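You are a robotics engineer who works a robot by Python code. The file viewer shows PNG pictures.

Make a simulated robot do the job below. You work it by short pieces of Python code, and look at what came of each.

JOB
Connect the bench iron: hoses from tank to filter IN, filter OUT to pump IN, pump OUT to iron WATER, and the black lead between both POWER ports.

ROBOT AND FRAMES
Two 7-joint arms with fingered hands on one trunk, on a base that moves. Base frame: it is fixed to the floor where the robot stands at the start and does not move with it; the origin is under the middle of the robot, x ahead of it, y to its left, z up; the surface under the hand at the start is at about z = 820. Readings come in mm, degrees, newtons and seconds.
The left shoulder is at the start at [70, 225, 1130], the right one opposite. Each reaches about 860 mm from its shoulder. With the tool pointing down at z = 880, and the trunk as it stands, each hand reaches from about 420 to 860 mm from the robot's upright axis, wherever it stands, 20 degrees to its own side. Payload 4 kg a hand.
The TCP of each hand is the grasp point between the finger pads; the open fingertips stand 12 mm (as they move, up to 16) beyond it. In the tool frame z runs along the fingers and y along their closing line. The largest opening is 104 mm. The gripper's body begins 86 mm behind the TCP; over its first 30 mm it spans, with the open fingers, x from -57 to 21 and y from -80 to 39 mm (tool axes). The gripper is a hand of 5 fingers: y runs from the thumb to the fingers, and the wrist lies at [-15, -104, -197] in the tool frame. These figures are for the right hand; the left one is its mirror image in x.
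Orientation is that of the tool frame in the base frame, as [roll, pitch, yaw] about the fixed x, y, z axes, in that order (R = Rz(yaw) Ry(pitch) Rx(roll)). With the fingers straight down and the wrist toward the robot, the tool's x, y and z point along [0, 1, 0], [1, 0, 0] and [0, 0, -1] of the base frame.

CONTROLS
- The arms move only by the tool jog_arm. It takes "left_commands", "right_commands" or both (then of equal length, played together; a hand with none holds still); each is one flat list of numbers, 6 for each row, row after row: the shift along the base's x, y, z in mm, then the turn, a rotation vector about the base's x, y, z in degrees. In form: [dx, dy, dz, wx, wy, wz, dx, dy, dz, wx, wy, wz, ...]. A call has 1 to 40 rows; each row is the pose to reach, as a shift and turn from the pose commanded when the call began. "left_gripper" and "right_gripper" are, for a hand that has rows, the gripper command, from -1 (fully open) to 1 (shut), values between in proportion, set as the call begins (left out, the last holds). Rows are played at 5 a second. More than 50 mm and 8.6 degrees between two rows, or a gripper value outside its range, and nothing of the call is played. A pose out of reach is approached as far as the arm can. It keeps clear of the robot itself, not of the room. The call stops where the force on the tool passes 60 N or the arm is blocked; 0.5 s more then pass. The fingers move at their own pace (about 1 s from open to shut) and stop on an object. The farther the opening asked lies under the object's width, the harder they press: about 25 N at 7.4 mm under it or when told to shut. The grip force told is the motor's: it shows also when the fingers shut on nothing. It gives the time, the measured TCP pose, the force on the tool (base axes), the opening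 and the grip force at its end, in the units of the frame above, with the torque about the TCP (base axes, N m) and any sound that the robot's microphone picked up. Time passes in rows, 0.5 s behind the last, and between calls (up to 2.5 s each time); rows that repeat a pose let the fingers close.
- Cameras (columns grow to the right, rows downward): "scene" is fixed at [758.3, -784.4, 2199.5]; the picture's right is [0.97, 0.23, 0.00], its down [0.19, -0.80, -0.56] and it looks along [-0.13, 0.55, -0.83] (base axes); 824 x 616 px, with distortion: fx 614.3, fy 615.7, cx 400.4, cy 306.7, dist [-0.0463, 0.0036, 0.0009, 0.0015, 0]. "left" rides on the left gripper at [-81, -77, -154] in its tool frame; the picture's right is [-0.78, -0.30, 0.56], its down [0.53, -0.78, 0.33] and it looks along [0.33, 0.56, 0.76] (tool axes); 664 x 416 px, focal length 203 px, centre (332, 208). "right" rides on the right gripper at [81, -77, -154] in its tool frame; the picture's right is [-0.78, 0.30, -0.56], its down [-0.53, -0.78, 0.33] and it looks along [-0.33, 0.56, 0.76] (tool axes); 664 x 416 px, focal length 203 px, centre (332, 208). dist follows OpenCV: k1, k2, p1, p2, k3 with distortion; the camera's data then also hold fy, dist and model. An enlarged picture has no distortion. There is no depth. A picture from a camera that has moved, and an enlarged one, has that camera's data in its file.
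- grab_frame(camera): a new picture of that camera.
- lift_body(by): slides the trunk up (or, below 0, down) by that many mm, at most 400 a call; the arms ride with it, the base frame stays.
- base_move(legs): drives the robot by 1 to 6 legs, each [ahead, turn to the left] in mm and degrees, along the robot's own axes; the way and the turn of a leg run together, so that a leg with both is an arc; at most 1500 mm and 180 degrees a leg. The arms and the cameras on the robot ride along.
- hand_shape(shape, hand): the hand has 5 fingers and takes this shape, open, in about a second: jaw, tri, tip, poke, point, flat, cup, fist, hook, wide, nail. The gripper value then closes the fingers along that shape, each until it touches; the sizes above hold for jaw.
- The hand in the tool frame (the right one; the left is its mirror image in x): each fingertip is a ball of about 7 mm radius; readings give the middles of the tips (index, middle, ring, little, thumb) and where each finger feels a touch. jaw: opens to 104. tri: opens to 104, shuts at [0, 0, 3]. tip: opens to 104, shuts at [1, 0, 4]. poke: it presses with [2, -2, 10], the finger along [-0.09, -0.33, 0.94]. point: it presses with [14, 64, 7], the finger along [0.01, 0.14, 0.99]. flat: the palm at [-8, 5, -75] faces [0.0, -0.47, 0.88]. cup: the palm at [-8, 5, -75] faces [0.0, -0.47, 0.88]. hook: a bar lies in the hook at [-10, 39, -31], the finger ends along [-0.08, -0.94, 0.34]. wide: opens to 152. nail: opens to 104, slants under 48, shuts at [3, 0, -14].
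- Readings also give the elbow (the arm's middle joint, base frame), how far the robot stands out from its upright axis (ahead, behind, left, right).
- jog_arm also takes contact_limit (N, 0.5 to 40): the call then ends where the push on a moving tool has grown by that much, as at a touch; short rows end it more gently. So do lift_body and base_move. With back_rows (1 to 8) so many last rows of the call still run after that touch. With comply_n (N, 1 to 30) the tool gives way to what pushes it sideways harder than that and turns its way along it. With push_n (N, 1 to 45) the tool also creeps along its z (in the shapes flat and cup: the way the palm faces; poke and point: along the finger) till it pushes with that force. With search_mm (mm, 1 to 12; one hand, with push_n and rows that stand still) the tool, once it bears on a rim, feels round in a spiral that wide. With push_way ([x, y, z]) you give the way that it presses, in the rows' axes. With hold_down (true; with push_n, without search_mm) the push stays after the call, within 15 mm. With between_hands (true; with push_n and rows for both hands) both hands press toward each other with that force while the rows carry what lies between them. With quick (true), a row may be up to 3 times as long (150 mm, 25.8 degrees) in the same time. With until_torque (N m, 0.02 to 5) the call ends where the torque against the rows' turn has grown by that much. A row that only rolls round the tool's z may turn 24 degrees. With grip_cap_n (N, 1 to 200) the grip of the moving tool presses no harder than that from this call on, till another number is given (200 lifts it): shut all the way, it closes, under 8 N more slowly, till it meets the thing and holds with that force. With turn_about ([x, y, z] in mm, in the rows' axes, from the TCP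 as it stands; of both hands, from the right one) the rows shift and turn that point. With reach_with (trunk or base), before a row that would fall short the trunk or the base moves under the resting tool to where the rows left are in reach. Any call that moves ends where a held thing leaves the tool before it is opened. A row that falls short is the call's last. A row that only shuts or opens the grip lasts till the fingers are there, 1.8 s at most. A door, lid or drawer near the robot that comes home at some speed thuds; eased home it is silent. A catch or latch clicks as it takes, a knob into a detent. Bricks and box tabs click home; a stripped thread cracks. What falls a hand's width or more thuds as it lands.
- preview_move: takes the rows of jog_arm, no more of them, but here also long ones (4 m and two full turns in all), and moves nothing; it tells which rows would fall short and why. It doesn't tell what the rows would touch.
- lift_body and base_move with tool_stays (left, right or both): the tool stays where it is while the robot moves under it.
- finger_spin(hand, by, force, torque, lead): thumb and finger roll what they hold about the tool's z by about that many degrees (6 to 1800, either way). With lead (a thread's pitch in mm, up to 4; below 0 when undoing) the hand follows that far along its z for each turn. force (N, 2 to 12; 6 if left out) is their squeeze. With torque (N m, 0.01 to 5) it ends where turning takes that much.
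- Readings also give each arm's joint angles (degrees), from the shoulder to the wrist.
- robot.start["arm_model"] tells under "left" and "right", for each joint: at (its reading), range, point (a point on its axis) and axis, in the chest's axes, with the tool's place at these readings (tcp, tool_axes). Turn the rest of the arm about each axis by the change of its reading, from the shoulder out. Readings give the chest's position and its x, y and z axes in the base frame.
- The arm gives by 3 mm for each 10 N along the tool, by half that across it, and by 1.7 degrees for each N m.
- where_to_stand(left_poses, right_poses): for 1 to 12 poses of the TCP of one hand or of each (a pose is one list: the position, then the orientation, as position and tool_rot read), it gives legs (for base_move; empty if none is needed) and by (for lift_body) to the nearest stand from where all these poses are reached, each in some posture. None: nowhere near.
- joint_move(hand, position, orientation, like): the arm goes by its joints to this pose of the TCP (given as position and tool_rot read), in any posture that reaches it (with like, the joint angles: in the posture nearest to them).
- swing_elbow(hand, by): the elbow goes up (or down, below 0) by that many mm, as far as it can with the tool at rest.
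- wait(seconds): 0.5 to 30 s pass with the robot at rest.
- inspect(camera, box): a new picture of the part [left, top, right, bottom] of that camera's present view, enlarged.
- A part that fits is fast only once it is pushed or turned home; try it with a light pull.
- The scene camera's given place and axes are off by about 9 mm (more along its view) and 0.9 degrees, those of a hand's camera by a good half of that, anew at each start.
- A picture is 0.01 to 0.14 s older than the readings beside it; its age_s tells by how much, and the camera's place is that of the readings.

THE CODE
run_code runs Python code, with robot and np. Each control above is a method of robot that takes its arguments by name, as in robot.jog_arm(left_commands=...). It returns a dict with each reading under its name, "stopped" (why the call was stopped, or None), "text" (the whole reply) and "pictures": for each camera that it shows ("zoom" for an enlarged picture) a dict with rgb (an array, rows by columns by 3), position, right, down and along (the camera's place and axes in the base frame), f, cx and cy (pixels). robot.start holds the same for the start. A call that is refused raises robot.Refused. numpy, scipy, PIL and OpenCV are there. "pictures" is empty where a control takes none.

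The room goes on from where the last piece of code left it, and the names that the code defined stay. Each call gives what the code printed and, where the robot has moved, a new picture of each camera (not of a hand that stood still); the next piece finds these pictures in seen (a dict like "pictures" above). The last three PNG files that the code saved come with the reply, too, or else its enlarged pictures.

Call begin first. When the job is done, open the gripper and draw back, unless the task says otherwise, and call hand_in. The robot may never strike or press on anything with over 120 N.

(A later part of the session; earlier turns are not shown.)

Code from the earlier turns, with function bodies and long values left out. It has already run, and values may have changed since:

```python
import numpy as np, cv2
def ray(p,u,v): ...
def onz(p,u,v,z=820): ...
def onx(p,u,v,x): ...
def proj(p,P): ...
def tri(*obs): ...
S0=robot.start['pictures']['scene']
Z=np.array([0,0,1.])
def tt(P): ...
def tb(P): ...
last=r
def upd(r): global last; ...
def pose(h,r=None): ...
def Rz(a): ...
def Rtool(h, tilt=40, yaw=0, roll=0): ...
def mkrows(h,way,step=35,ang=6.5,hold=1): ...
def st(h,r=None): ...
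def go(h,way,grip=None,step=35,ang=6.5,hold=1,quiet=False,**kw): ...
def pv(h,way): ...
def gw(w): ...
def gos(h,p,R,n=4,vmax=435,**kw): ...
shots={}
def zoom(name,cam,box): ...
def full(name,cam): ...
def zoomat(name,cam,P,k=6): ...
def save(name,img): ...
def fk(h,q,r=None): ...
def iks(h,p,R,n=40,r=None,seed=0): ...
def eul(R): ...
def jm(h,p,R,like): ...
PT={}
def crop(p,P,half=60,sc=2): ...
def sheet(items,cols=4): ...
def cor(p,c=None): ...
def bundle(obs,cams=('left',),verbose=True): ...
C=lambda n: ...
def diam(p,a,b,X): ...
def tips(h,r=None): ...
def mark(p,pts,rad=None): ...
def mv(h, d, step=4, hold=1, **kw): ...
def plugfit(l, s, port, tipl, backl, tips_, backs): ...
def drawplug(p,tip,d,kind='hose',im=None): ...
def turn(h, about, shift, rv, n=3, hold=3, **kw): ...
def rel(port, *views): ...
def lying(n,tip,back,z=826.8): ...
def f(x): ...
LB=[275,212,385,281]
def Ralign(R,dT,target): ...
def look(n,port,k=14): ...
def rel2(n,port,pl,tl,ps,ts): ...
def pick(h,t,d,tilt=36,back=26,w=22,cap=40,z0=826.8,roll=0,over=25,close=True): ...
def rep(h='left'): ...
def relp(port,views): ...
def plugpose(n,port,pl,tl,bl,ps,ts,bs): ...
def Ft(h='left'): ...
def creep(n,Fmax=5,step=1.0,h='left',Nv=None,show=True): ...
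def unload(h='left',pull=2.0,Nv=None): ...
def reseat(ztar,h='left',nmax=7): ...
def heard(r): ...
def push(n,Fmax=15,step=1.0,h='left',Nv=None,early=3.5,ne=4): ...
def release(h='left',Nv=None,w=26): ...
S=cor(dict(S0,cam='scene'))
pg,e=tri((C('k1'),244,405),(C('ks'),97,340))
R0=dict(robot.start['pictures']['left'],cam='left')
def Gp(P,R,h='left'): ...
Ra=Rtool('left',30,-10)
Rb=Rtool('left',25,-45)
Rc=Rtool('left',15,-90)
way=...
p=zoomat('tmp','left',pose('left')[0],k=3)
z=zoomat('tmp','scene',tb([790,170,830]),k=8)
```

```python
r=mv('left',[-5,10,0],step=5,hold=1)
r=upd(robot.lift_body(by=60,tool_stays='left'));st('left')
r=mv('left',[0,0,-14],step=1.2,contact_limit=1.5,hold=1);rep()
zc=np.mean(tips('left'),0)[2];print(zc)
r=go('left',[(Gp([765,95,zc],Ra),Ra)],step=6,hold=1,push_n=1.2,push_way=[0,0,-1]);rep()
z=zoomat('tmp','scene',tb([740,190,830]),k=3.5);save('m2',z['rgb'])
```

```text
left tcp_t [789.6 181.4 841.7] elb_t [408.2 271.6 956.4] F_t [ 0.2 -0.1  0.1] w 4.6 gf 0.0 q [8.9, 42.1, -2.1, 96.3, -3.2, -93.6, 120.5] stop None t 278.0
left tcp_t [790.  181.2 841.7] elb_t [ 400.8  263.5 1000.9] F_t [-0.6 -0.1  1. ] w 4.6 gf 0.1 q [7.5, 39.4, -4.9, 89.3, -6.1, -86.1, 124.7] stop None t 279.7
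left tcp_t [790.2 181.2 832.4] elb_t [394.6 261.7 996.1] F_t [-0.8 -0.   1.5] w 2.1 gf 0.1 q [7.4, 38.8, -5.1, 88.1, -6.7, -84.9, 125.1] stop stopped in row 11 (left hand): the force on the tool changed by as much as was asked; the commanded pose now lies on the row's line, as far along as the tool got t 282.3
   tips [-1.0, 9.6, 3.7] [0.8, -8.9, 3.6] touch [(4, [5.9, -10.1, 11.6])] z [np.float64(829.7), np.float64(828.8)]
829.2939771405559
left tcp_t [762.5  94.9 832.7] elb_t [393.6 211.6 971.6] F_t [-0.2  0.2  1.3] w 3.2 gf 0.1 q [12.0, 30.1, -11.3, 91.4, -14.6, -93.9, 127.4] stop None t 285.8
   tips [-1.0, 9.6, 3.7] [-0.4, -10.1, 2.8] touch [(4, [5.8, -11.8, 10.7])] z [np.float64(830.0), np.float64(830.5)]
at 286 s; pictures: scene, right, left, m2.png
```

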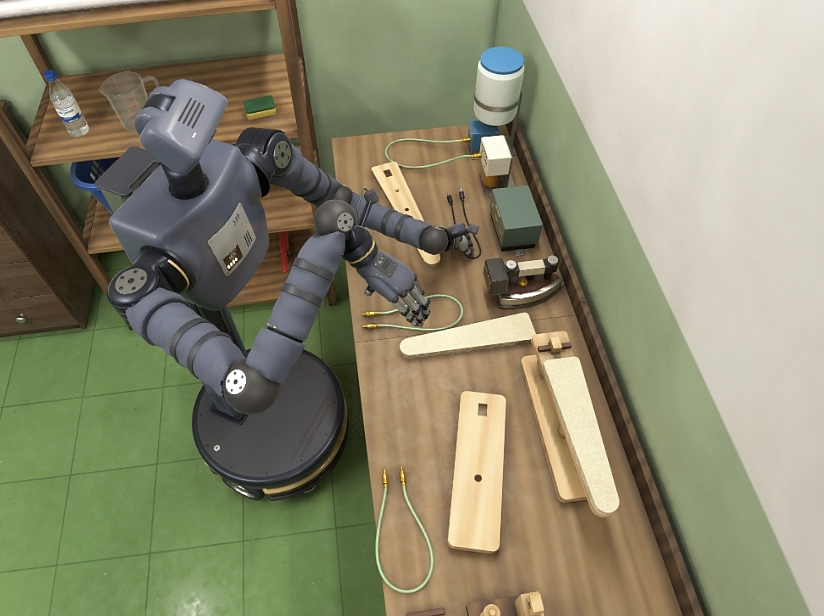

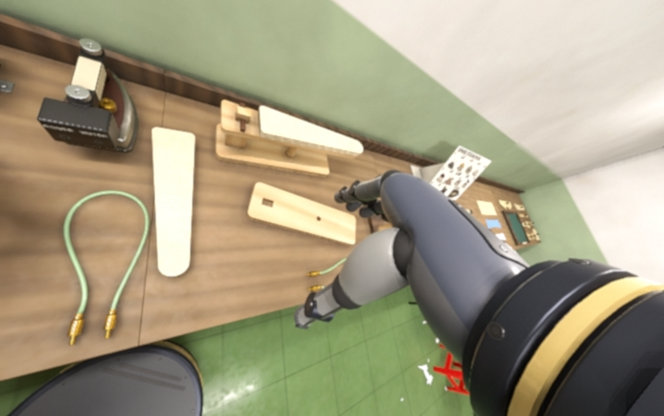

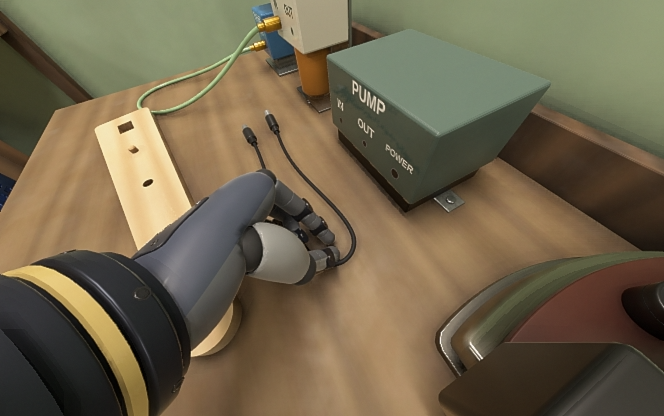

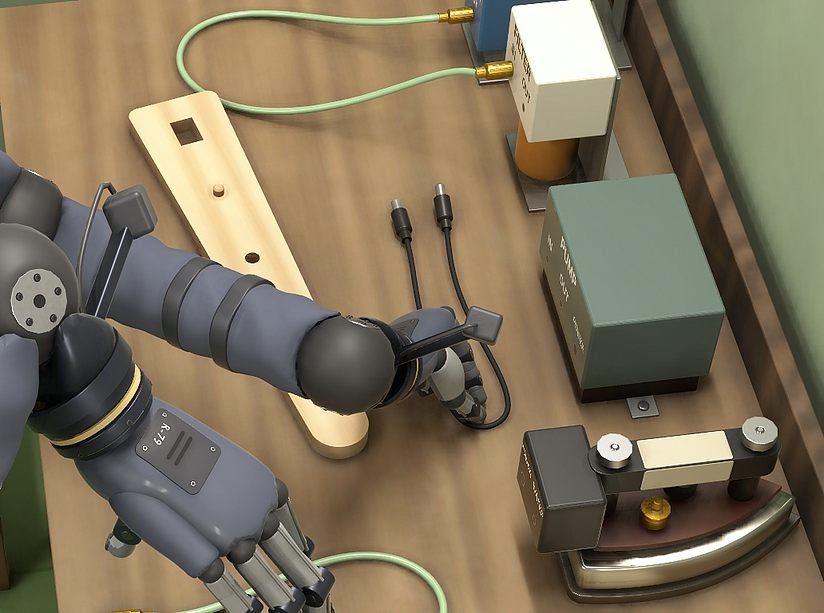

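```python
r=go('left',[(Gp([728,30,zc],Rb),Rb)],step=6,ang=3,hold=1,push_n=1.2,push_way=[0,0,-1]);rep()
if not r['stopped']:
    r=go('left',[(Gp([650,5,zc],Rc),Rc)],step=6,ang=3,hold=1,push_n=1.2,push_way=[0,0,-1]);rep()
z=zoomat('tmp','scene',tb([680,110,830]),k=3.5);save('m2',z['rgb'])
```

```text
left tcp_t [727.   31.4 833.7] elb_t [383.7 259.4 987. ] F_t [0.3 0.5 1. ] w 3.7 gf 0.0 q [4.7, 37.8, -15.2, 103.5, -2.5, -79.3, 107.2] stop None t 288.9
   tips [-1.0, 9.6, 3.7] [-0.2, -9.4, 3.6] touch [(4, [5.9, -11.4, 10.8])] z [np.float64(830.8), np.float64(830.5)]
left tcp_t [650.2   7.7 833.9] elb_t [ 393.   338.8 1057.5] F_t [1.3 0.5 0.8] w 5.3 gf 0.0 q [-3.0, 56.1, -20.7, 114.3, 18.4, -58.8, 77.9] stop None t 292.6
   tips [-1.0, 9.6, 3.7] [0.4, -10.5, 2.4] touch [] z [np.float64(830.6), np.float64(831.5)]
at 293 s; pictures: scene, left, m2.png
```

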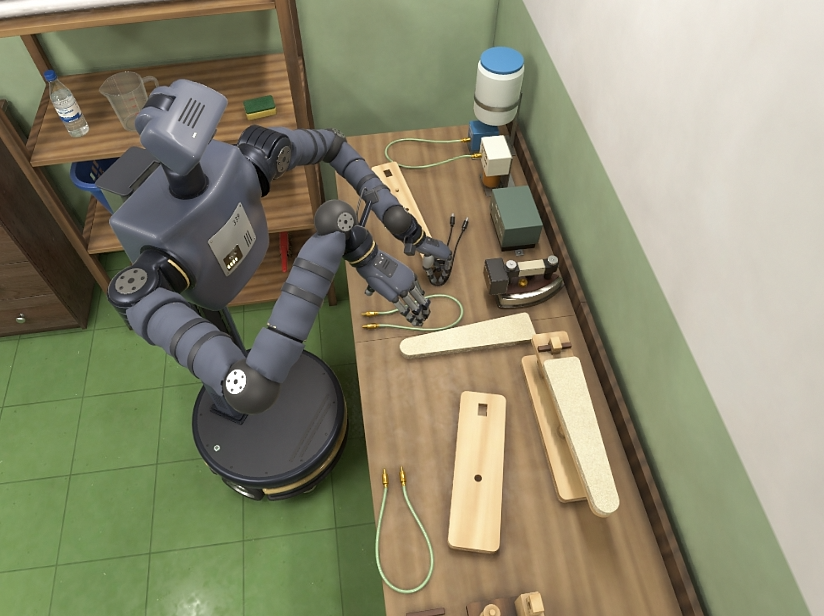

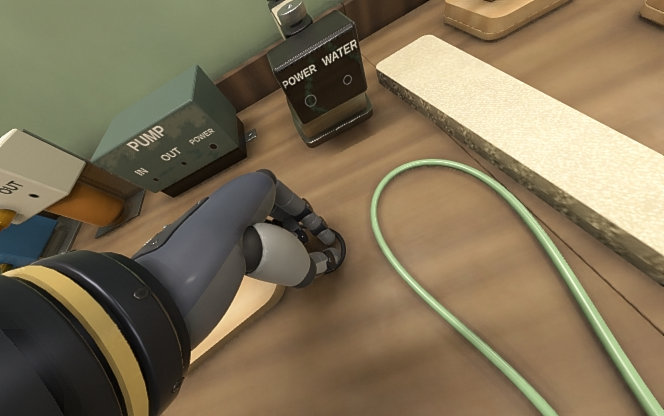

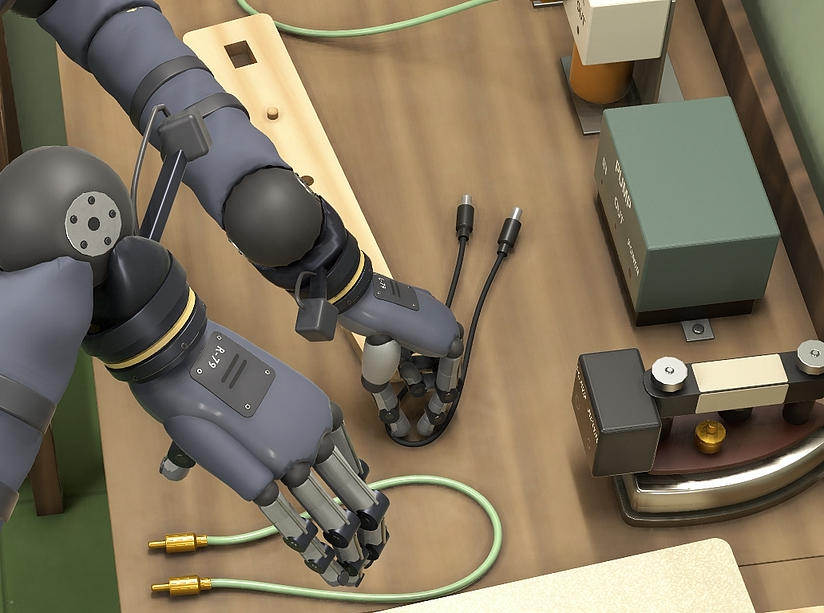

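```python
p=zoom('ir1','left',[275,60,385,129]);save('m',p['rgb'])
r=go('left',[(Gp([560,-5,830],Rc),Rc),(Gp([470,0,830],Rc),Rc)],step=6,hold=1,push_n=1.2,push_way=[0,0,-1]);rep()
p=zoomat('ir2','left',tb([770,-55,900]),k=6);save('m1',p['rgb'])
z=zoomat('tmp','scene',tb([640,60,830]),k=3.5);save('m2',z['rgb'])
```

```text
left tcp_t [471.4   1.4 833.6] elb_t [ 299.4  369.9 1048.5] F_t [1.2 0.3 1.2] w 2.8 gf 0.1 q [-27.9, 49.4, -22.8, 138.7, -9.6, -70.4, 90.7] stop None t 299.6
   tips [-1.0, 9.6, 3.7] [-0.5, -9.9, 2.9] touch [] z [np.float64(830.2), np.float64(831.0)]
at 300 s; pictures: scene, left, m.png, m1.png, m2.png
```

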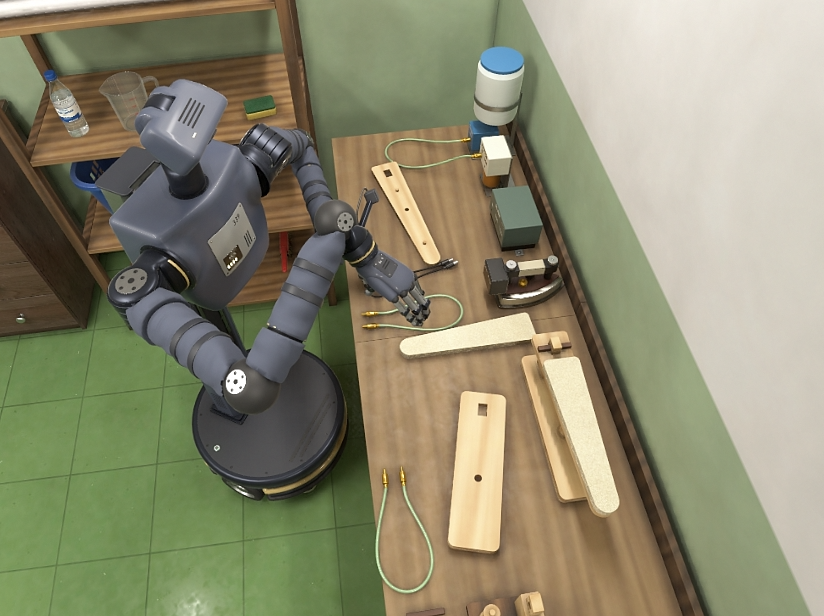

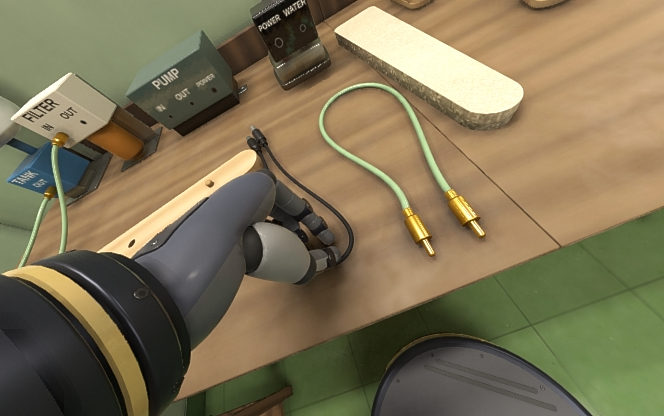

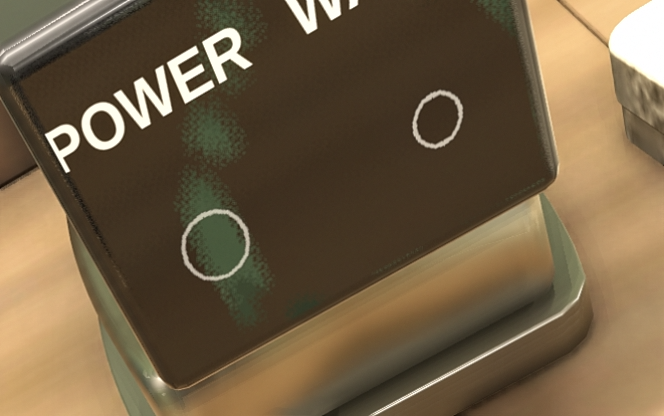

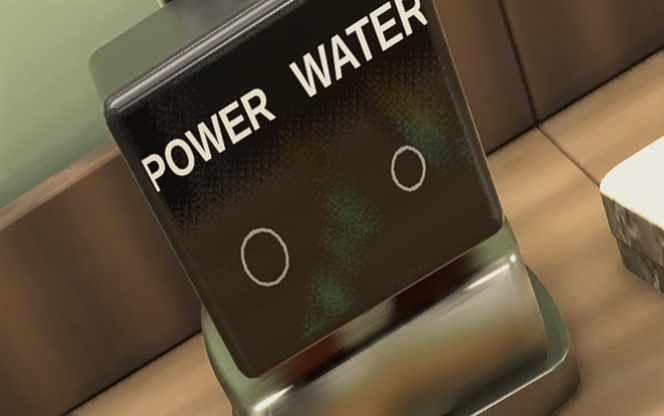

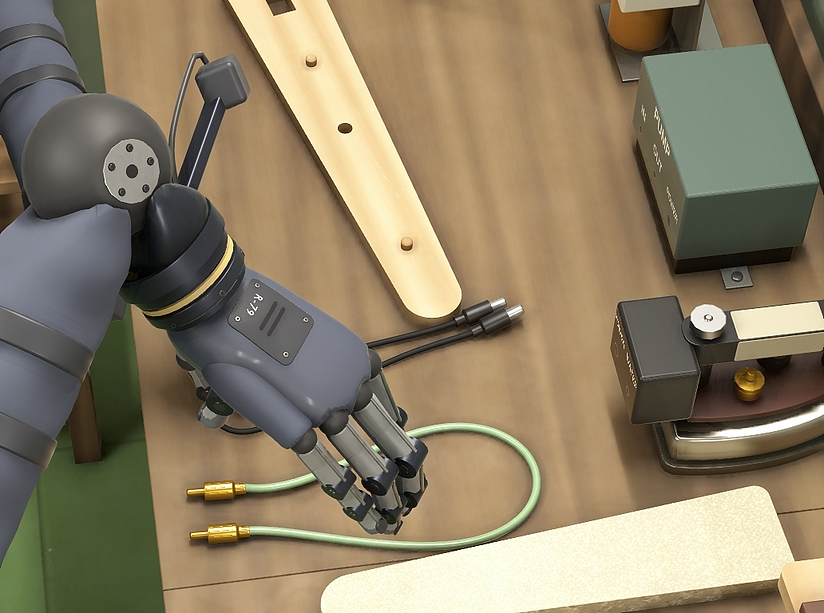

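```python
for k,a,b,s_ in [('ipow',(216,245),(265,257),(396,495)),('iwat',(438,119),(408,168.5),(412.5,553))]:
    PT[k],e=tri((C('ir1'),*a),(C('ir2'),*b),(C('ks'),*s_));print(k,tt(PT[k]),e)
r=mv('left',[4,4,0],hold=0,quiet=True)
r=mv('left',[10,0,50],step=12,grip=gw(22))
p,R=pose('right');Rr=Rz(-50)@R
q=pv('right',[(tb([270,-640,1200]),Rr)])
if 'every row' in q['text']: r=go('right',[(tb([270,-640,1200]),Rr)])
p=zoomat('q1','left',tb([455,-95,827]),k=3.5);save('m',p['rgb'])
z=zoomat('q1s','scene',tb([470,-80,827]),k=8);save('m2',z['rgb'])
```

```text
ipow [767.9 -34.6 898.7] [0.2, 1.0, 0.9]
iwat [768.5 -74.3 899. ] [0.3, 1.0, 0.8]
left tcp_t [484.4   4.4 872.9] elb_t [ 316.4  374.  1060.5] F_t [-0.6 -0.7  0.8] w 20.1 gf 0.0 q [-26.6, 53.1, -17.8, 143.8, -2.2, -74.8, 89.3] stop None t 301.8
every row is in reach
right fingertips at the last pose, as now bent (base frame): [[517.0, -546.0, 1197.0], [503.0, -556.0, 1196.0], [488.0, -564.0, 1200.0], [474.0, -570.0, 1219.0], [453.0, -448.0, 1199.0]]
right tcp_t [ 270.  -640.2 1201.1] elb_t [ -51.5 -595.3 1299.6] F_t [0.2 0.5 0.6] w 103.6 gf 0.2 q [111.9, 71.5, -87.9, 114.0, -112.5, 106.9, -97.0] stop None t 304.8
at 305 s; pictures: scene, right, left, m.png, m2.png
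```

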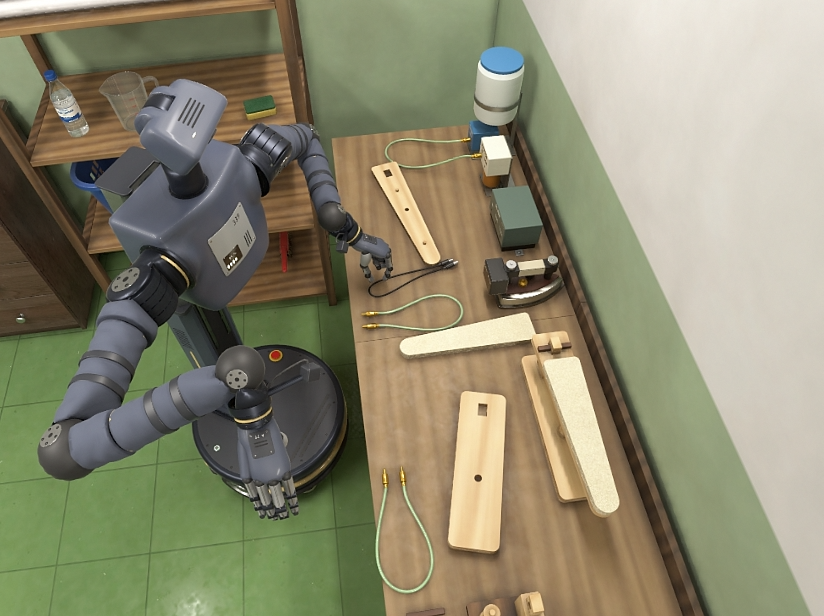

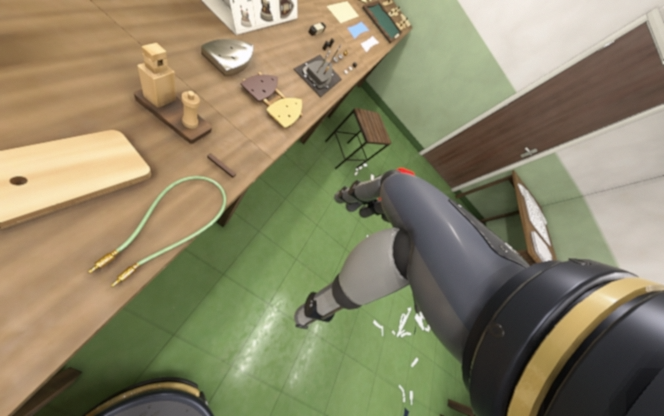

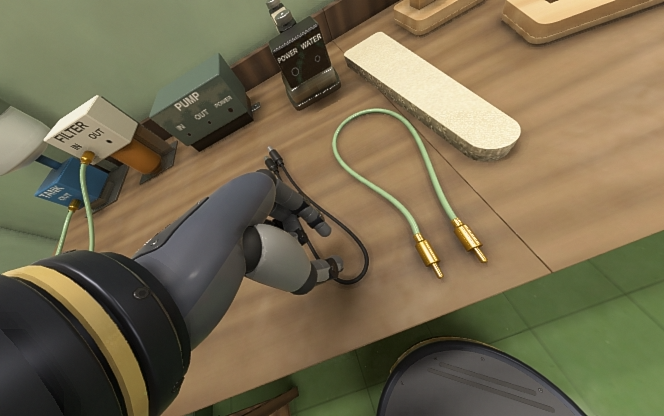

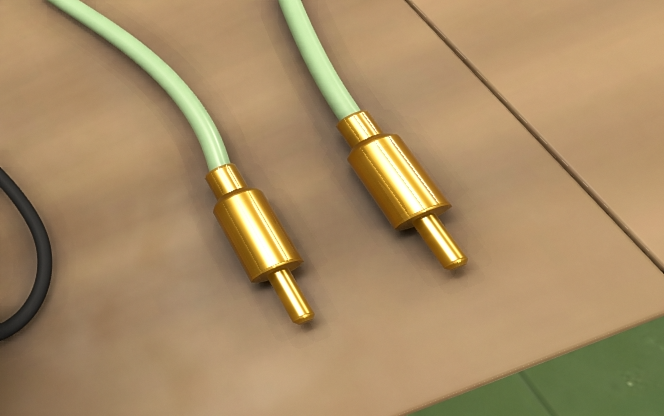

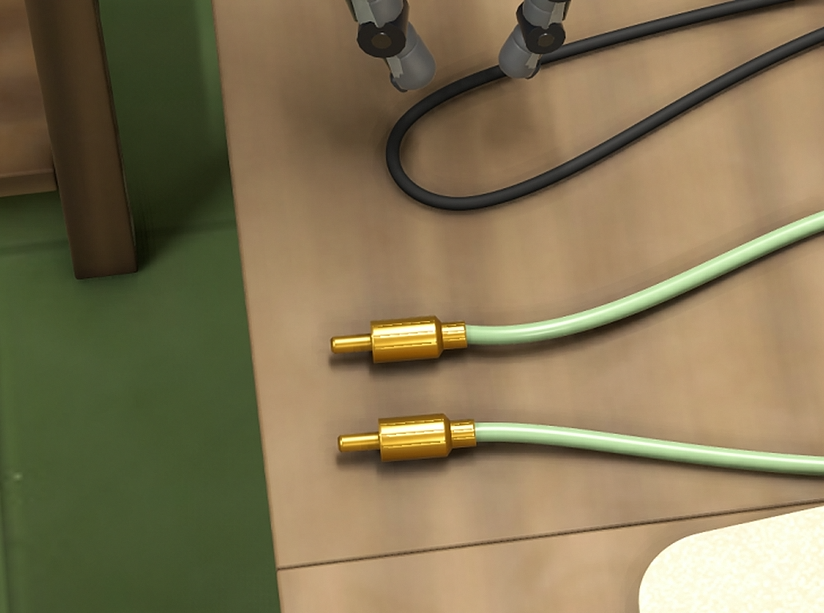

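```python
tD,dD,yD=lying('q1',(457,264),(349,119));lying('q1s',(338,443),(475,433))
tC,dC,yC=lying('q1',(303,319),(218,170));lying('q1s',(331,345),(467,335))
G=tD-dD*25
R=Rtool('left',0,yD)
Rm=Rtool('left',5,-135)
way=[(tb([500,-60,900]),Rm),(G+Z*45,R)]
q=pv('left',way)
r=upd(robot.hand_shape(shape='tri',hand='left'))
r=go('left',way,grip=gw(24),hold=3);print(r['left_fingertips'])
p=zoomat('q2','left',G,k=4);save('m',drawplug(p,tD,dD))
```

```text
tip [ 427.9 -118.1  826.8] len 46.09827896289273 yaw 179.61155345431783
tip [ 427.5 -115.5  826.8] len 45.7553784205812 yaw 177.49453881302705
tip [429.  -77.2 826.8] len 46.23139086296897 yaw 178.64933343320885
tip [428.7 -76.  826.8] len 46.045632748955626 yaw 177.5917936376446
every row is in reach
left fingertips at the last pose, as now bent (base frame): [[470.0, 37.0, 868.0], [470.0, 60.0, 919.0], [485.0, 69.0, 927.0], [494.0, 74.0, 934.0], [457.0, 71.0, 869.0]]
left tcp_t [ 452.5 -118.4  871.4] elb_t [ 449.1  298.9 1068.6] F_t [-0.2 -0.1  0. ] w 25.8 gf 0.1 q [19.9, 55.5, -49.6, 128.6, 49.9, -55.3, -0.5] stop None t 309.7
[[-8.7, 18.7, 4.3], [8.5, 18.6, 3.8], [24.2, -6.7, -54.5], [35.4, -7.6, -61.7], [0.4, -20.1, 3.2]]
at 310 s; pictures: scene, left, m.png
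```

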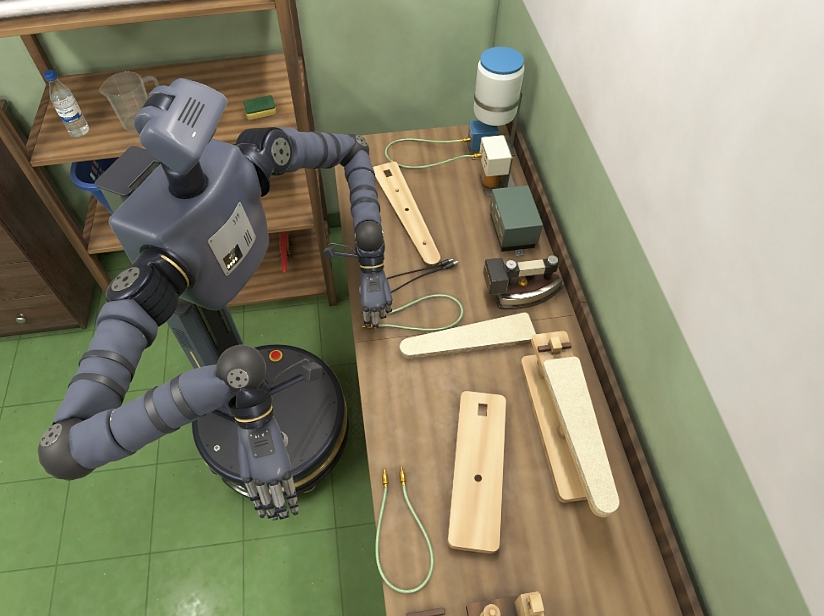

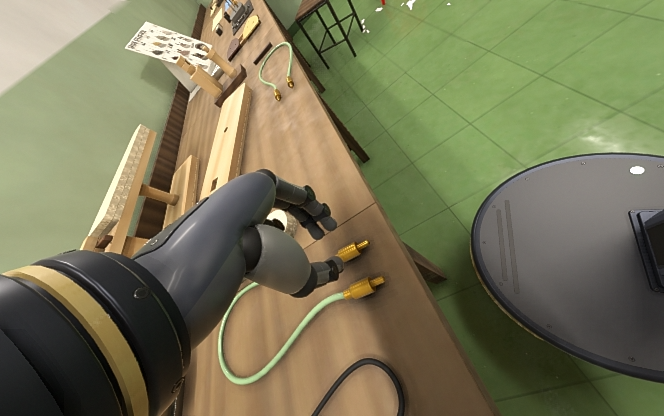

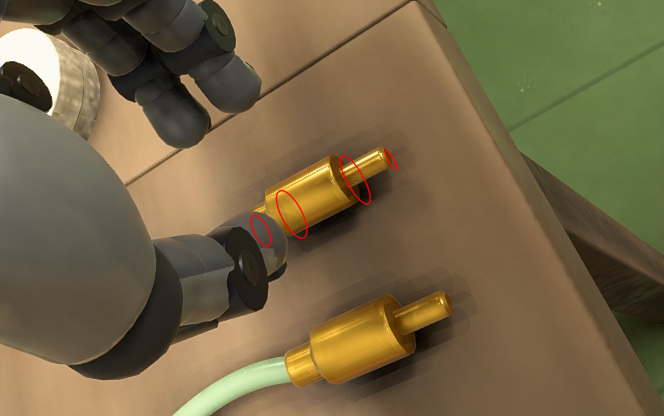

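```python
tD=onz(C('q2'),386,156,826.8);print(tt(tD))
G=tD-dD*25
r=go('left',[(G+Z*20,R)],step=12,hold=1)
r=mv('left',[0,0,-20],step=1.2,contact_limit=2);rep()
r=mv('left',[0,0,0],hold=8,grip=1,grip_cap_n=200);rep()
r=mv('left',[0,0,15],step=4,hold=2);rep()
p=zoom('h0','left',LB);save('m',p['rgb'])
```

```text
[ 429.4 -119.6  826.8]
left tcp_t [ 454.2 -118.2  846.4] elb_t [ 445.1  296.2 1063.3] F_t [ 1.6 -0.1  0.6] w 25.8 gf 0.1 q [18.5, 54.4, -51.1, 124.9, 48.8, -52.2, -3.1] stop None t 310.9
left tcp_t [ 452.8 -120.8  832.2] elb_t [ 442.7  294.1 1052.2] F_t [-0.5  0.7  3.2] w 23.7 gf 0.1 q [17.7, 53.3, -51.9, 122.9, 47.8, -50.8, -4.0] stop stopped in row 15 (left hand): the force on the tool changed by as much as was asked; the commanded pose now lies on the row's line, as far along as the tool got t 314.4
   tips [-8.7, 18.7, 4.3] [0.4, -20.1, 3.2] touch [(4, [-4.1, -22.3, 11.6])] z [np.float64(827.9), np.float64(829.0)]
left tcp_t [ 452.8 -120.6  832.2] elb_t [ 442.7  294.1 1052.2] F_t [0.1 0.4 2.4] w 8.2 gf 24.9 q [17.6, 53.4, -51.8, 122.9, 47.8, -50.7, -4.1] stop None t 316.8
   tips [-9.5, 12.2, 4.1] [0.0, -10.1, 3.1] touch [(0, [-9.1, 8.2, 3.6]), (1, [6.8, 8.0, 3.9]), (4, [-0.5, -6.3, 2.2])] z [np.float64(828.1), np.float64(829.1)]
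left tcp_t [ 453.2 -119.4  848. ] elb_t [ 447.3  293.6 1060. ] F_t [ 0.4 -0.3 -0. ] w 7.7 gf 25.2 q [18.6, 54.3, -51.0, 124.9, 48.9, -52.3, -3.1] stop None t 318.1
   tips [-9.5, 12.2, 4.1] [0.0, -10.1, 3.1] touch [(0, [-9.2, 7.5, 4.1]), (1, [6.3, 8.2, 5.0]), (4, [0.5, -6.8, 3.7])] z [np.float64(843.9), np.float64(844.9)]
at 318 s; pictures: scene, left, m.png
```

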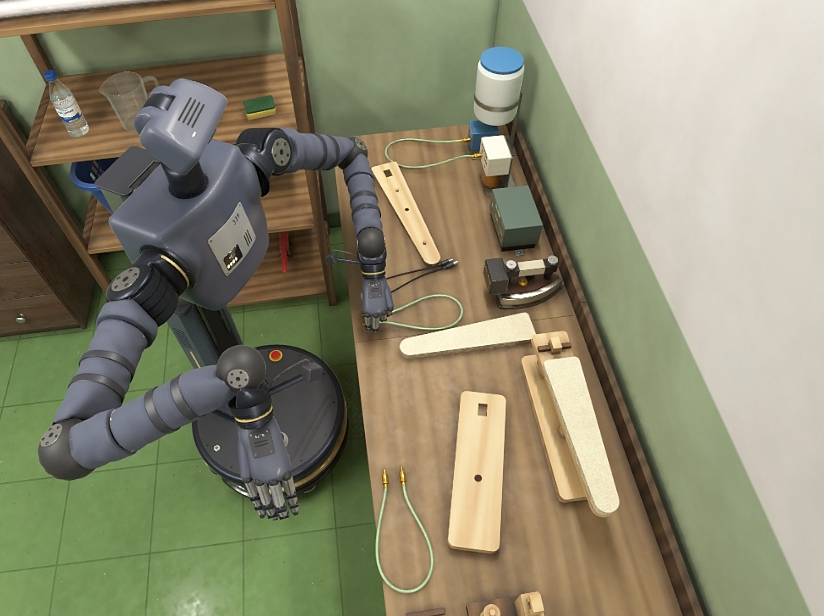

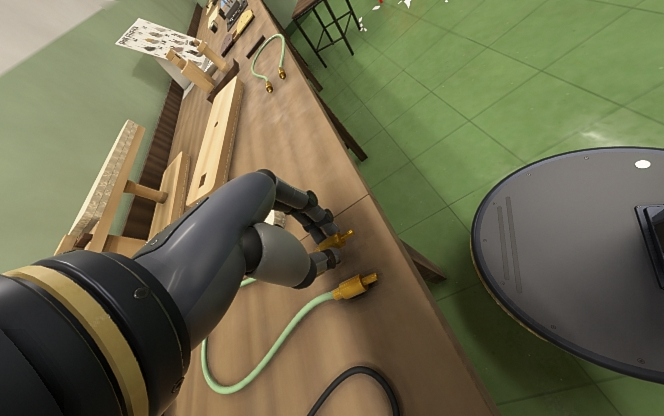

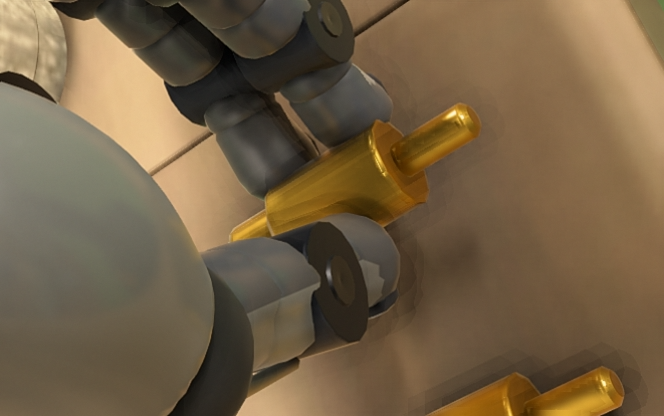

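```python
way1=[(tb([480,-125,950]),Rtool('left',0,190)),(tb([580,-110,1060]),Rtool('left',10,245)),(tb([690,-20,1090]),Rtool('left',20,300))]
way2=[(tb([740,130,1060]),Rtool('left',20,345)),(tb([750,250,960]),Rtool('left',15,360))]
q=pv('left',way1+way2)
if 'every row' in q['text']:
    r=go('left',way1,step=20,ang=5);rep()
z=zoomat('tmp','scene',tb([620,0,900]),k=2.5);save('m2',z['rgb'])
```

```text
left hand would fall short: row 34 (row 34: joint 7 at its end (1 is at the shoulder); short by 6.0 mm and 67.0 degrees; another posture of the arm reaches the last pose; with reach_with the robot looks for a place from which the rows are in reach)
left fingertips at the last pose, as now bent (base frame): [[614.0, 519.0, 958.0], [599.0, 514.0, 953.0], [573.0, 485.0, 1015.0], [561.0, 479.0, 1017.0], [614.0, 495.0, 956.0]]
at 318 s; pictures: scene, m2.png
```

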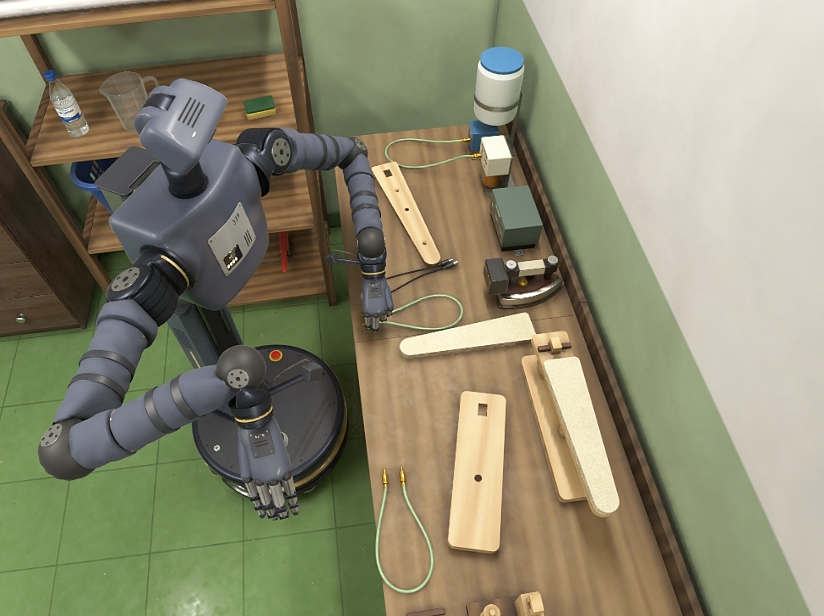

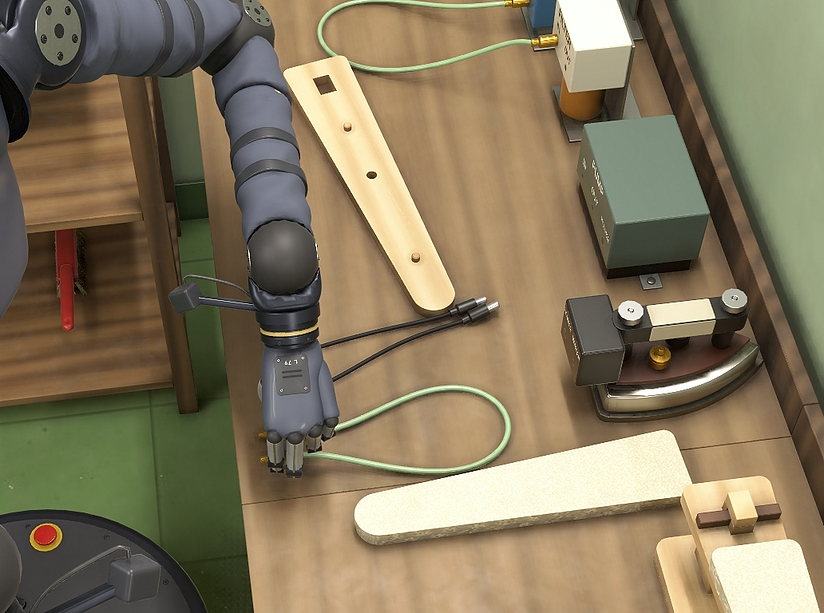

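```python
def ways(dz):
    w1=[(tb([480,-125,1000-dz]),Rtool('left',0,190)),(tb([580,-110,1060-dz]),Rtool('left',10,245)),(tb([690,-20,1070-dz]),Rtool('left',20,295))]
    w2=[(tb([740,130,1050-dz]),Rtool('left',20,330)),(tb([760,250,1020-dz]),Rtool('left',20,355))]
    return w1,w2
a,b=ways(150);q=pv('left',a+b)
```

```text
every row is in reach
left fingertips at the last pose, as now bent (base frame): [[624.0, 522.0, 868.0], [610.0, 518.0, 863.0], [576.0, 490.0, 921.0], [564.0, 486.0, 922.0], [622.0, 498.0, 866.0]]
at 318 s; pictures: scene
```

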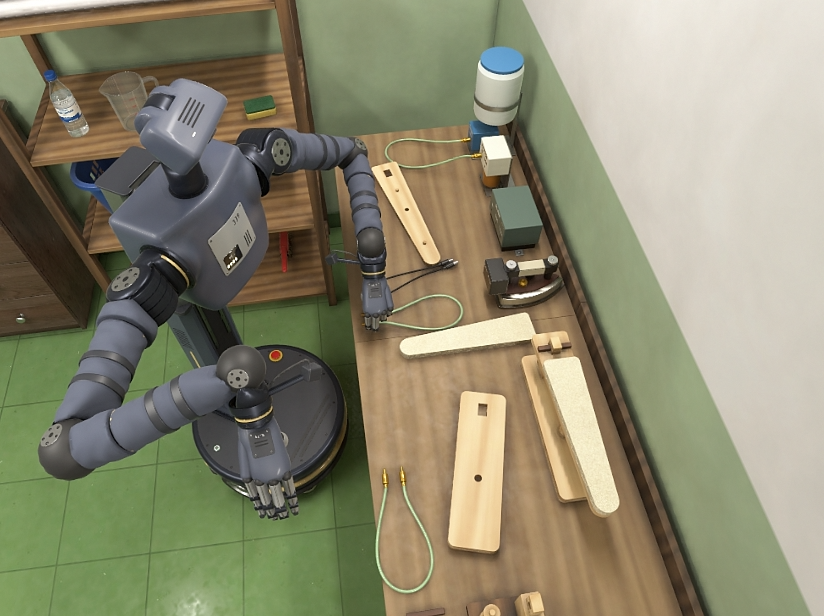

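```python
r=mv('left',[20,0,10],step=6,hold=0)
r=upd(robot.lift_body(by=150));st('left');rep()
a,b=ways(0)
r=go('left',a,step=20,ang=5);rep()
z=zoomat('tmp','scene',tb([620,0,900]),k=2.5);save('m2',z['rgb'])
```

```text
left tcp_t [ 473.7 -118.   857.4] elb_t [ 452.   293.3 1068.2] F_t [ 0.3 -0.2 -0.2] w 0.0 gf 13.0 q [21.2, 55.2, -50.2, 123.2, 53.7, -52.6, -5.7] stop stopped in row 4 (left hand): the held thing left the tool; the commanded pose is now the measured one t 319.7
left tcp_t [ 471.7 -119.6 1006.6] elb_t [ 451.9  295.7 1221.6] F_t [ 0.3 -0.3  0.1] w 0.0 gf 25.4 q [21.0, 55.1, -50.1, 123.2, 53.5, -52.7, -5.7] stop None t 322.1
   tips [-6.8, 1.3, 0.3] [0.8, 12.5, -3.6] touch [] z [np.float64(1006.3), np.float64(1010.2)]
left tcp_t [ 692.8  -18.8 1070.3] elb_t [ 403.9  260.1 1152.4] F_t [0.5 0.5 0.3] w 0.0 gf 24.6 q [9.4, 40.1, -13.4, 117.5, 9.2, -88.3, 86.3] stop None t 327.7
   tips [-6.8, 1.3, 0.3] [0.8, 12.5, -3.6] touch [] z [np.float64(1072.4), np.float64(1073.4)]
at 328 s; pictures: scene, right, left, m2.png
```

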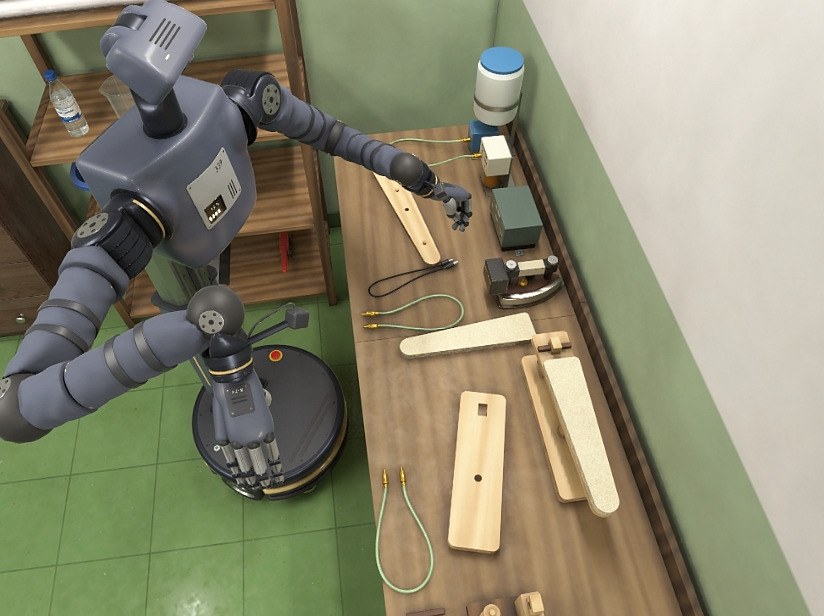

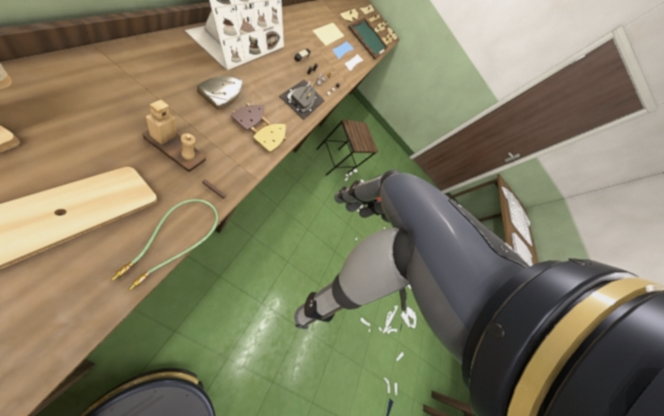

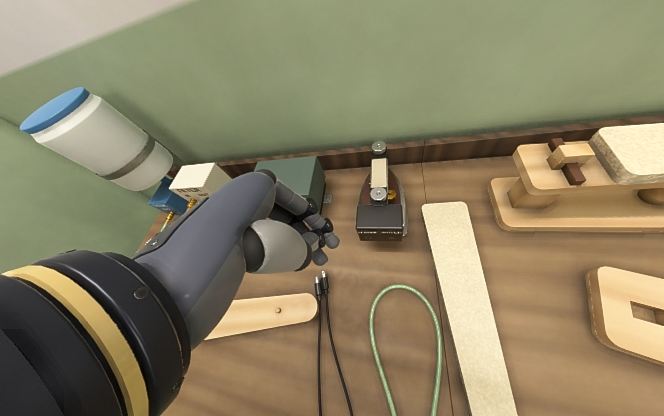

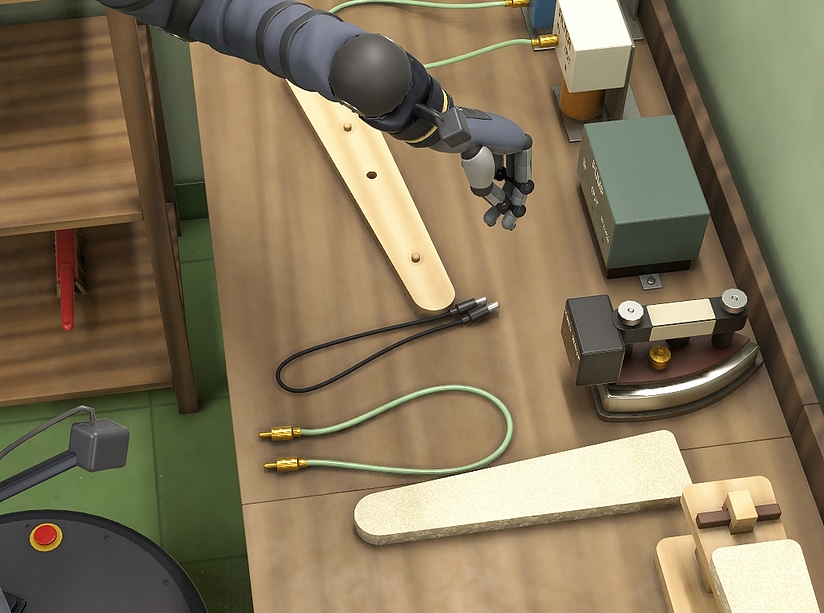

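```python
class Lost(Exception): pass
def upd(r):
    global last
    if 'left_position' in r: last=r
    s=r.get('stopped')
    if s and 'changed by as much as was asked' not in s:
        st('left');raise Lost(s)
    return r
r=go('left',[(tb([580,-110,1060]),Rtool('left',10,245)),(tb([470,-120,1030]),Rtool('left',0,180))],grip=gw(24))
r=upd(robot.lift_body(by=-150));st('left')
p=zoomat('q2','left',tb([455,-119,827]),k=4);save('m',p['rgb'])
z=zoomat('q1s','scene',tb([470,-80,827]),k=8);save('m2',z['rgb'])
```

```text
left tcp_t [ 468.  -121.7 1029.5] elb_t [ 453.2  290.4 1217.6] F_t [-0.1 -0.6  0.2] w 10.3 gf 0.1 q [21.5, 55.0, -47.5, 126.8, 53.8, -57.0, -3.2] stop None t 332.0
left tcp_t [ 468.  -120.6  880.4] elb_t [ 452.2  294.3 1072.7] F_t [0.1 0.4 0.2] w 10.3 gf 0.0 q [21.3, 55.0, -47.7, 126.5, 53.7, -56.6, -3.4] stop None t 334.6
at 336 s; pictures: scene, right, left, m.png, m2.png
```

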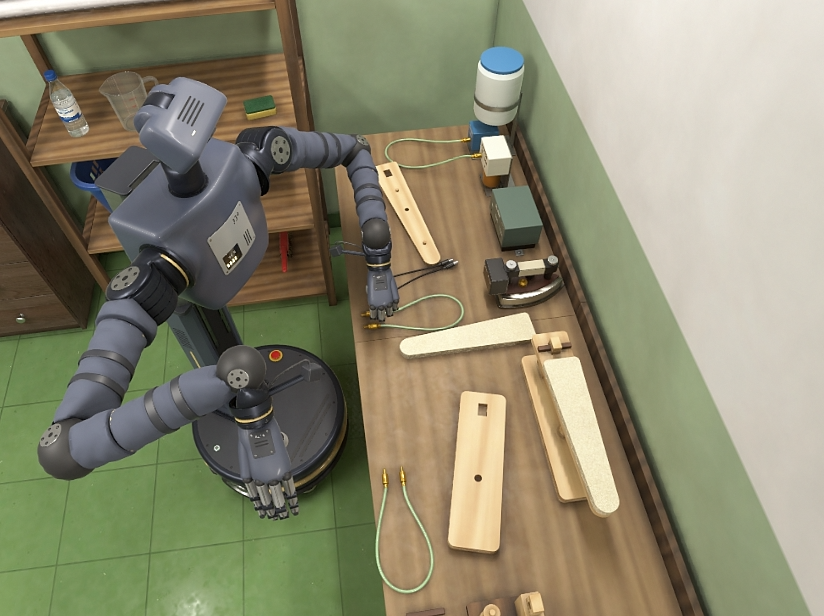

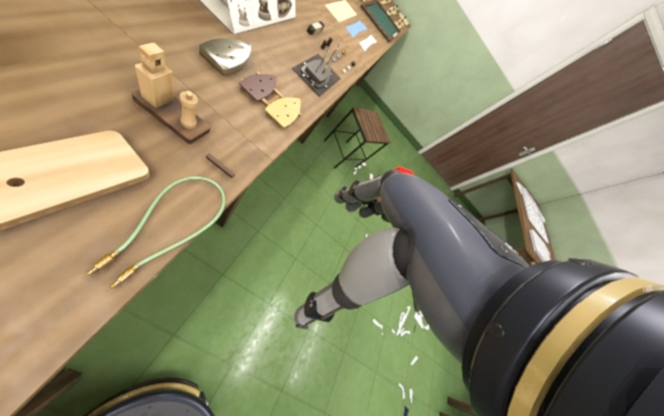

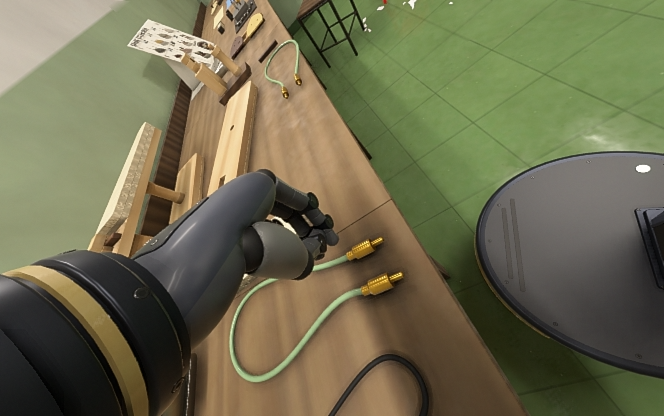

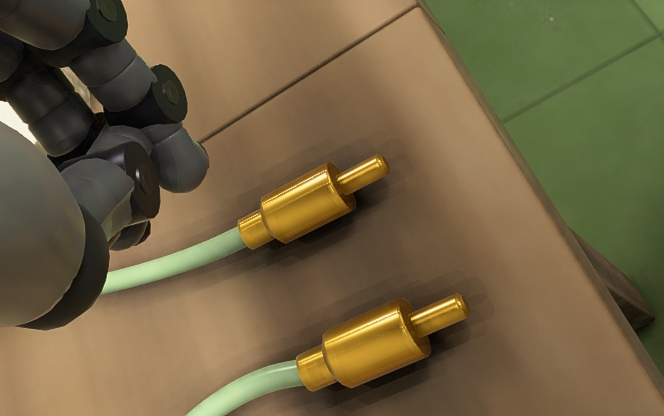

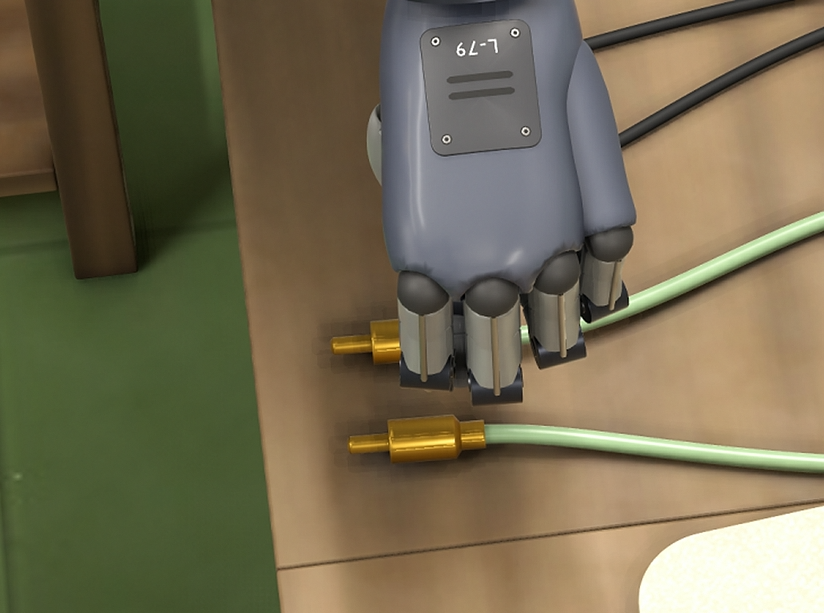

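```python
r=mv('left',[0,0,0],grip=-1,hold=7);print(r['left_fingertips'])
r=mv('left',[0,0,0],grip=gw(24),hold=7);print(r['left_fingertips'])
tD,dD,yD=lying('q2',(383,165),(244,234));lying('q1s',(349,444),(486,434))
G=tD-dD*23
R=Rtool('left',0,yD)
r=go('left',[(G+Z*20,R)],step=12,hold=2)
p=zoom('h0','left',LB);save('m0',mark(p,[G,tD]))
r=mv('left',[0,0,-20],step=1.2,contact_limit=2);rep()
r=mv('left',[0,0,0],hold=10,grip=1,grip_cap_n=9);rep()
p=zoom('h0','left',LB);save('m',p['rgb'])
r=mv('left',[0,0,12],step=4,hold=2);rep()
r=mv('left',[15,0,0],step=4,hold=1);rep()
r=mv('left',[-10,0,10],step=4,hold=5);rep()
p=zoom('h0','left',LB);save('m2',p['rgb'])
```

```text
left tcp_t [ 468.4 -120.4  879.6] elb_t [ 453.6  294.6 1070. ] F_t [ 0. -0.  0.] w 101.6 gf 0.1 q [21.2, 54.9, -47.7, 126.4, 53.6, -56.6, -3.4] stop None t 340.1
[[-7.1, 59.0, 4.0], [8.0, 59.1, 3.5], [24.7, -7.3, -56.3], [35.8, -8.6, -61.4], [0.3, -59.9, 2.1]]
left tcp_t [ 468.4 -120.4  879.6] elb_t [ 453.6  294.6 1070. ] F_t [ 0.1 -0.1  0. ] w 23.6 gf 0.0 q [21.2, 54.9, -47.7, 126.4, 53.6, -56.6, -3.4] stop None t 343.3
[[-8.8, 18.2, 3.3], [9.0, 19.3, 3.7], [24.7, -7.3, -56.3], [36.3, -8.1, -61.3], [-0.5, -20.1, 2.8]]
tip [ 433.8 -119.1  826.8] len 46.04252887592117 yaw 177.72691974332835
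tip [ 431.1 -116.4  826.8] len 45.752884854569515 yaw 177.4934512673015
left tcp_t [ 456.1 -119.7  846.5] elb_t [ 447.2  292.8 1062. ] F_t [-0.3 -0.2 -0.4] w 23.6 gf 0.0 q [18.3, 53.5, -50.2, 123.4, 51.2, -52.4, -7.0] stop None t 344.4
left tcp_t [ 456.9 -118.7  832.2] elb_t [ 441.5  293.1 1055.8] F_t [0.5 0.9 0.5] w 24.9 gf 0.1 q [17.4, 52.9, -50.9, 121.4, 50.5, -50.6, -8.2] stop stopped in row 16 (left hand): the force on the tool changed by as much as was asked; the commanded pose now lies on the row's line, as far along as the tool got t 348.1
   tips [-8.8, 19.6, 3.8] [-0.5, -20.1, 2.8] touch [] z [np.float64(828.4), np.float64(829.4)]
left tcp_t [ 456.8 -118.7  832.3] elb_t [ 441.5  293.1 1055.8] F_t [-0.  -0.1  0.9] w 10.0 gf 9.0 q [17.4, 53.0, -50.9, 121.5, 50.5, -50.6, -8.2] stop None t 350.4
   tips [-9.1, 11.1, 4.2] [0.3, -14.4, 3.4] touch [(0, [-8.0, 5.7, 4.4]), (1, [7.6, 6.2, 3.9]), (4, [0.1, -9.2, 4.6])] z [np.float64(828.1), np.float64(828.8)]
left tcp_t [ 457.6 -119.1  844.5] elb_t [ 443.2  293.6 1061.7] F_t [-0.3  0.  -0.1] w 10.0 gf 9.2 q [18.1, 53.7, -50.3, 123.1, 51.2, -51.9, -7.3] stop None t 351.5
   tips [-9.1, 11.1, 4.2] [0.3, -14.4, 3.4] touch [(0, [-8.5, 5.9, 4.1]), (1, [7.5, 6.1, 3.2]), (4, [-0.2, -9.1, 4.4])] z [np.float64(840.3), np.float64(841.1)]
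left tcp_t [ 473.  -121.4  843.6] elb_t [ 447.2  292.6 1060.1] F_t [-0.4 -0.7 -1.4] w 10.0 gf 8.9 q [19.7, 53.7, -50.1, 120.6, 54.3, -51.4, -9.9] stop None t 352.7
   tips [-9.1, 11.1, 4.2] [0.3, -14.4, 3.4] touch [(0, [-8.7, 6.6, 3.7]), (1, [7.6, 6.0, 4.0]), (4, [-0.5, -8.8, 4.2])] z [np.float64(839.4), np.float64(840.1)]
left tcp_t [ 461.8 -119.5  852.8] elb_t [ 447.9  293.6 1062.4] F_t [-0.2 -0.1 -0.2] w 10.5 gf 9.1 q [19.3, 54.0, -49.8, 123.5, 52.8, -52.9, -7.3] stop None t 354.6
   tips [-9.1, 11.1, 4.2] [0.3, -14.4, 3.4] touch [(0, [-8.4, 6.6, 3.6]), (1, [8.3, 6.1, 3.6]), (4, [-0.4, -9.4, 3.6])] z [np.float64(848.6), np.float64(849.4)]
at 355 s; pictures: scene, left, m0.png, m.png, m2.png
```

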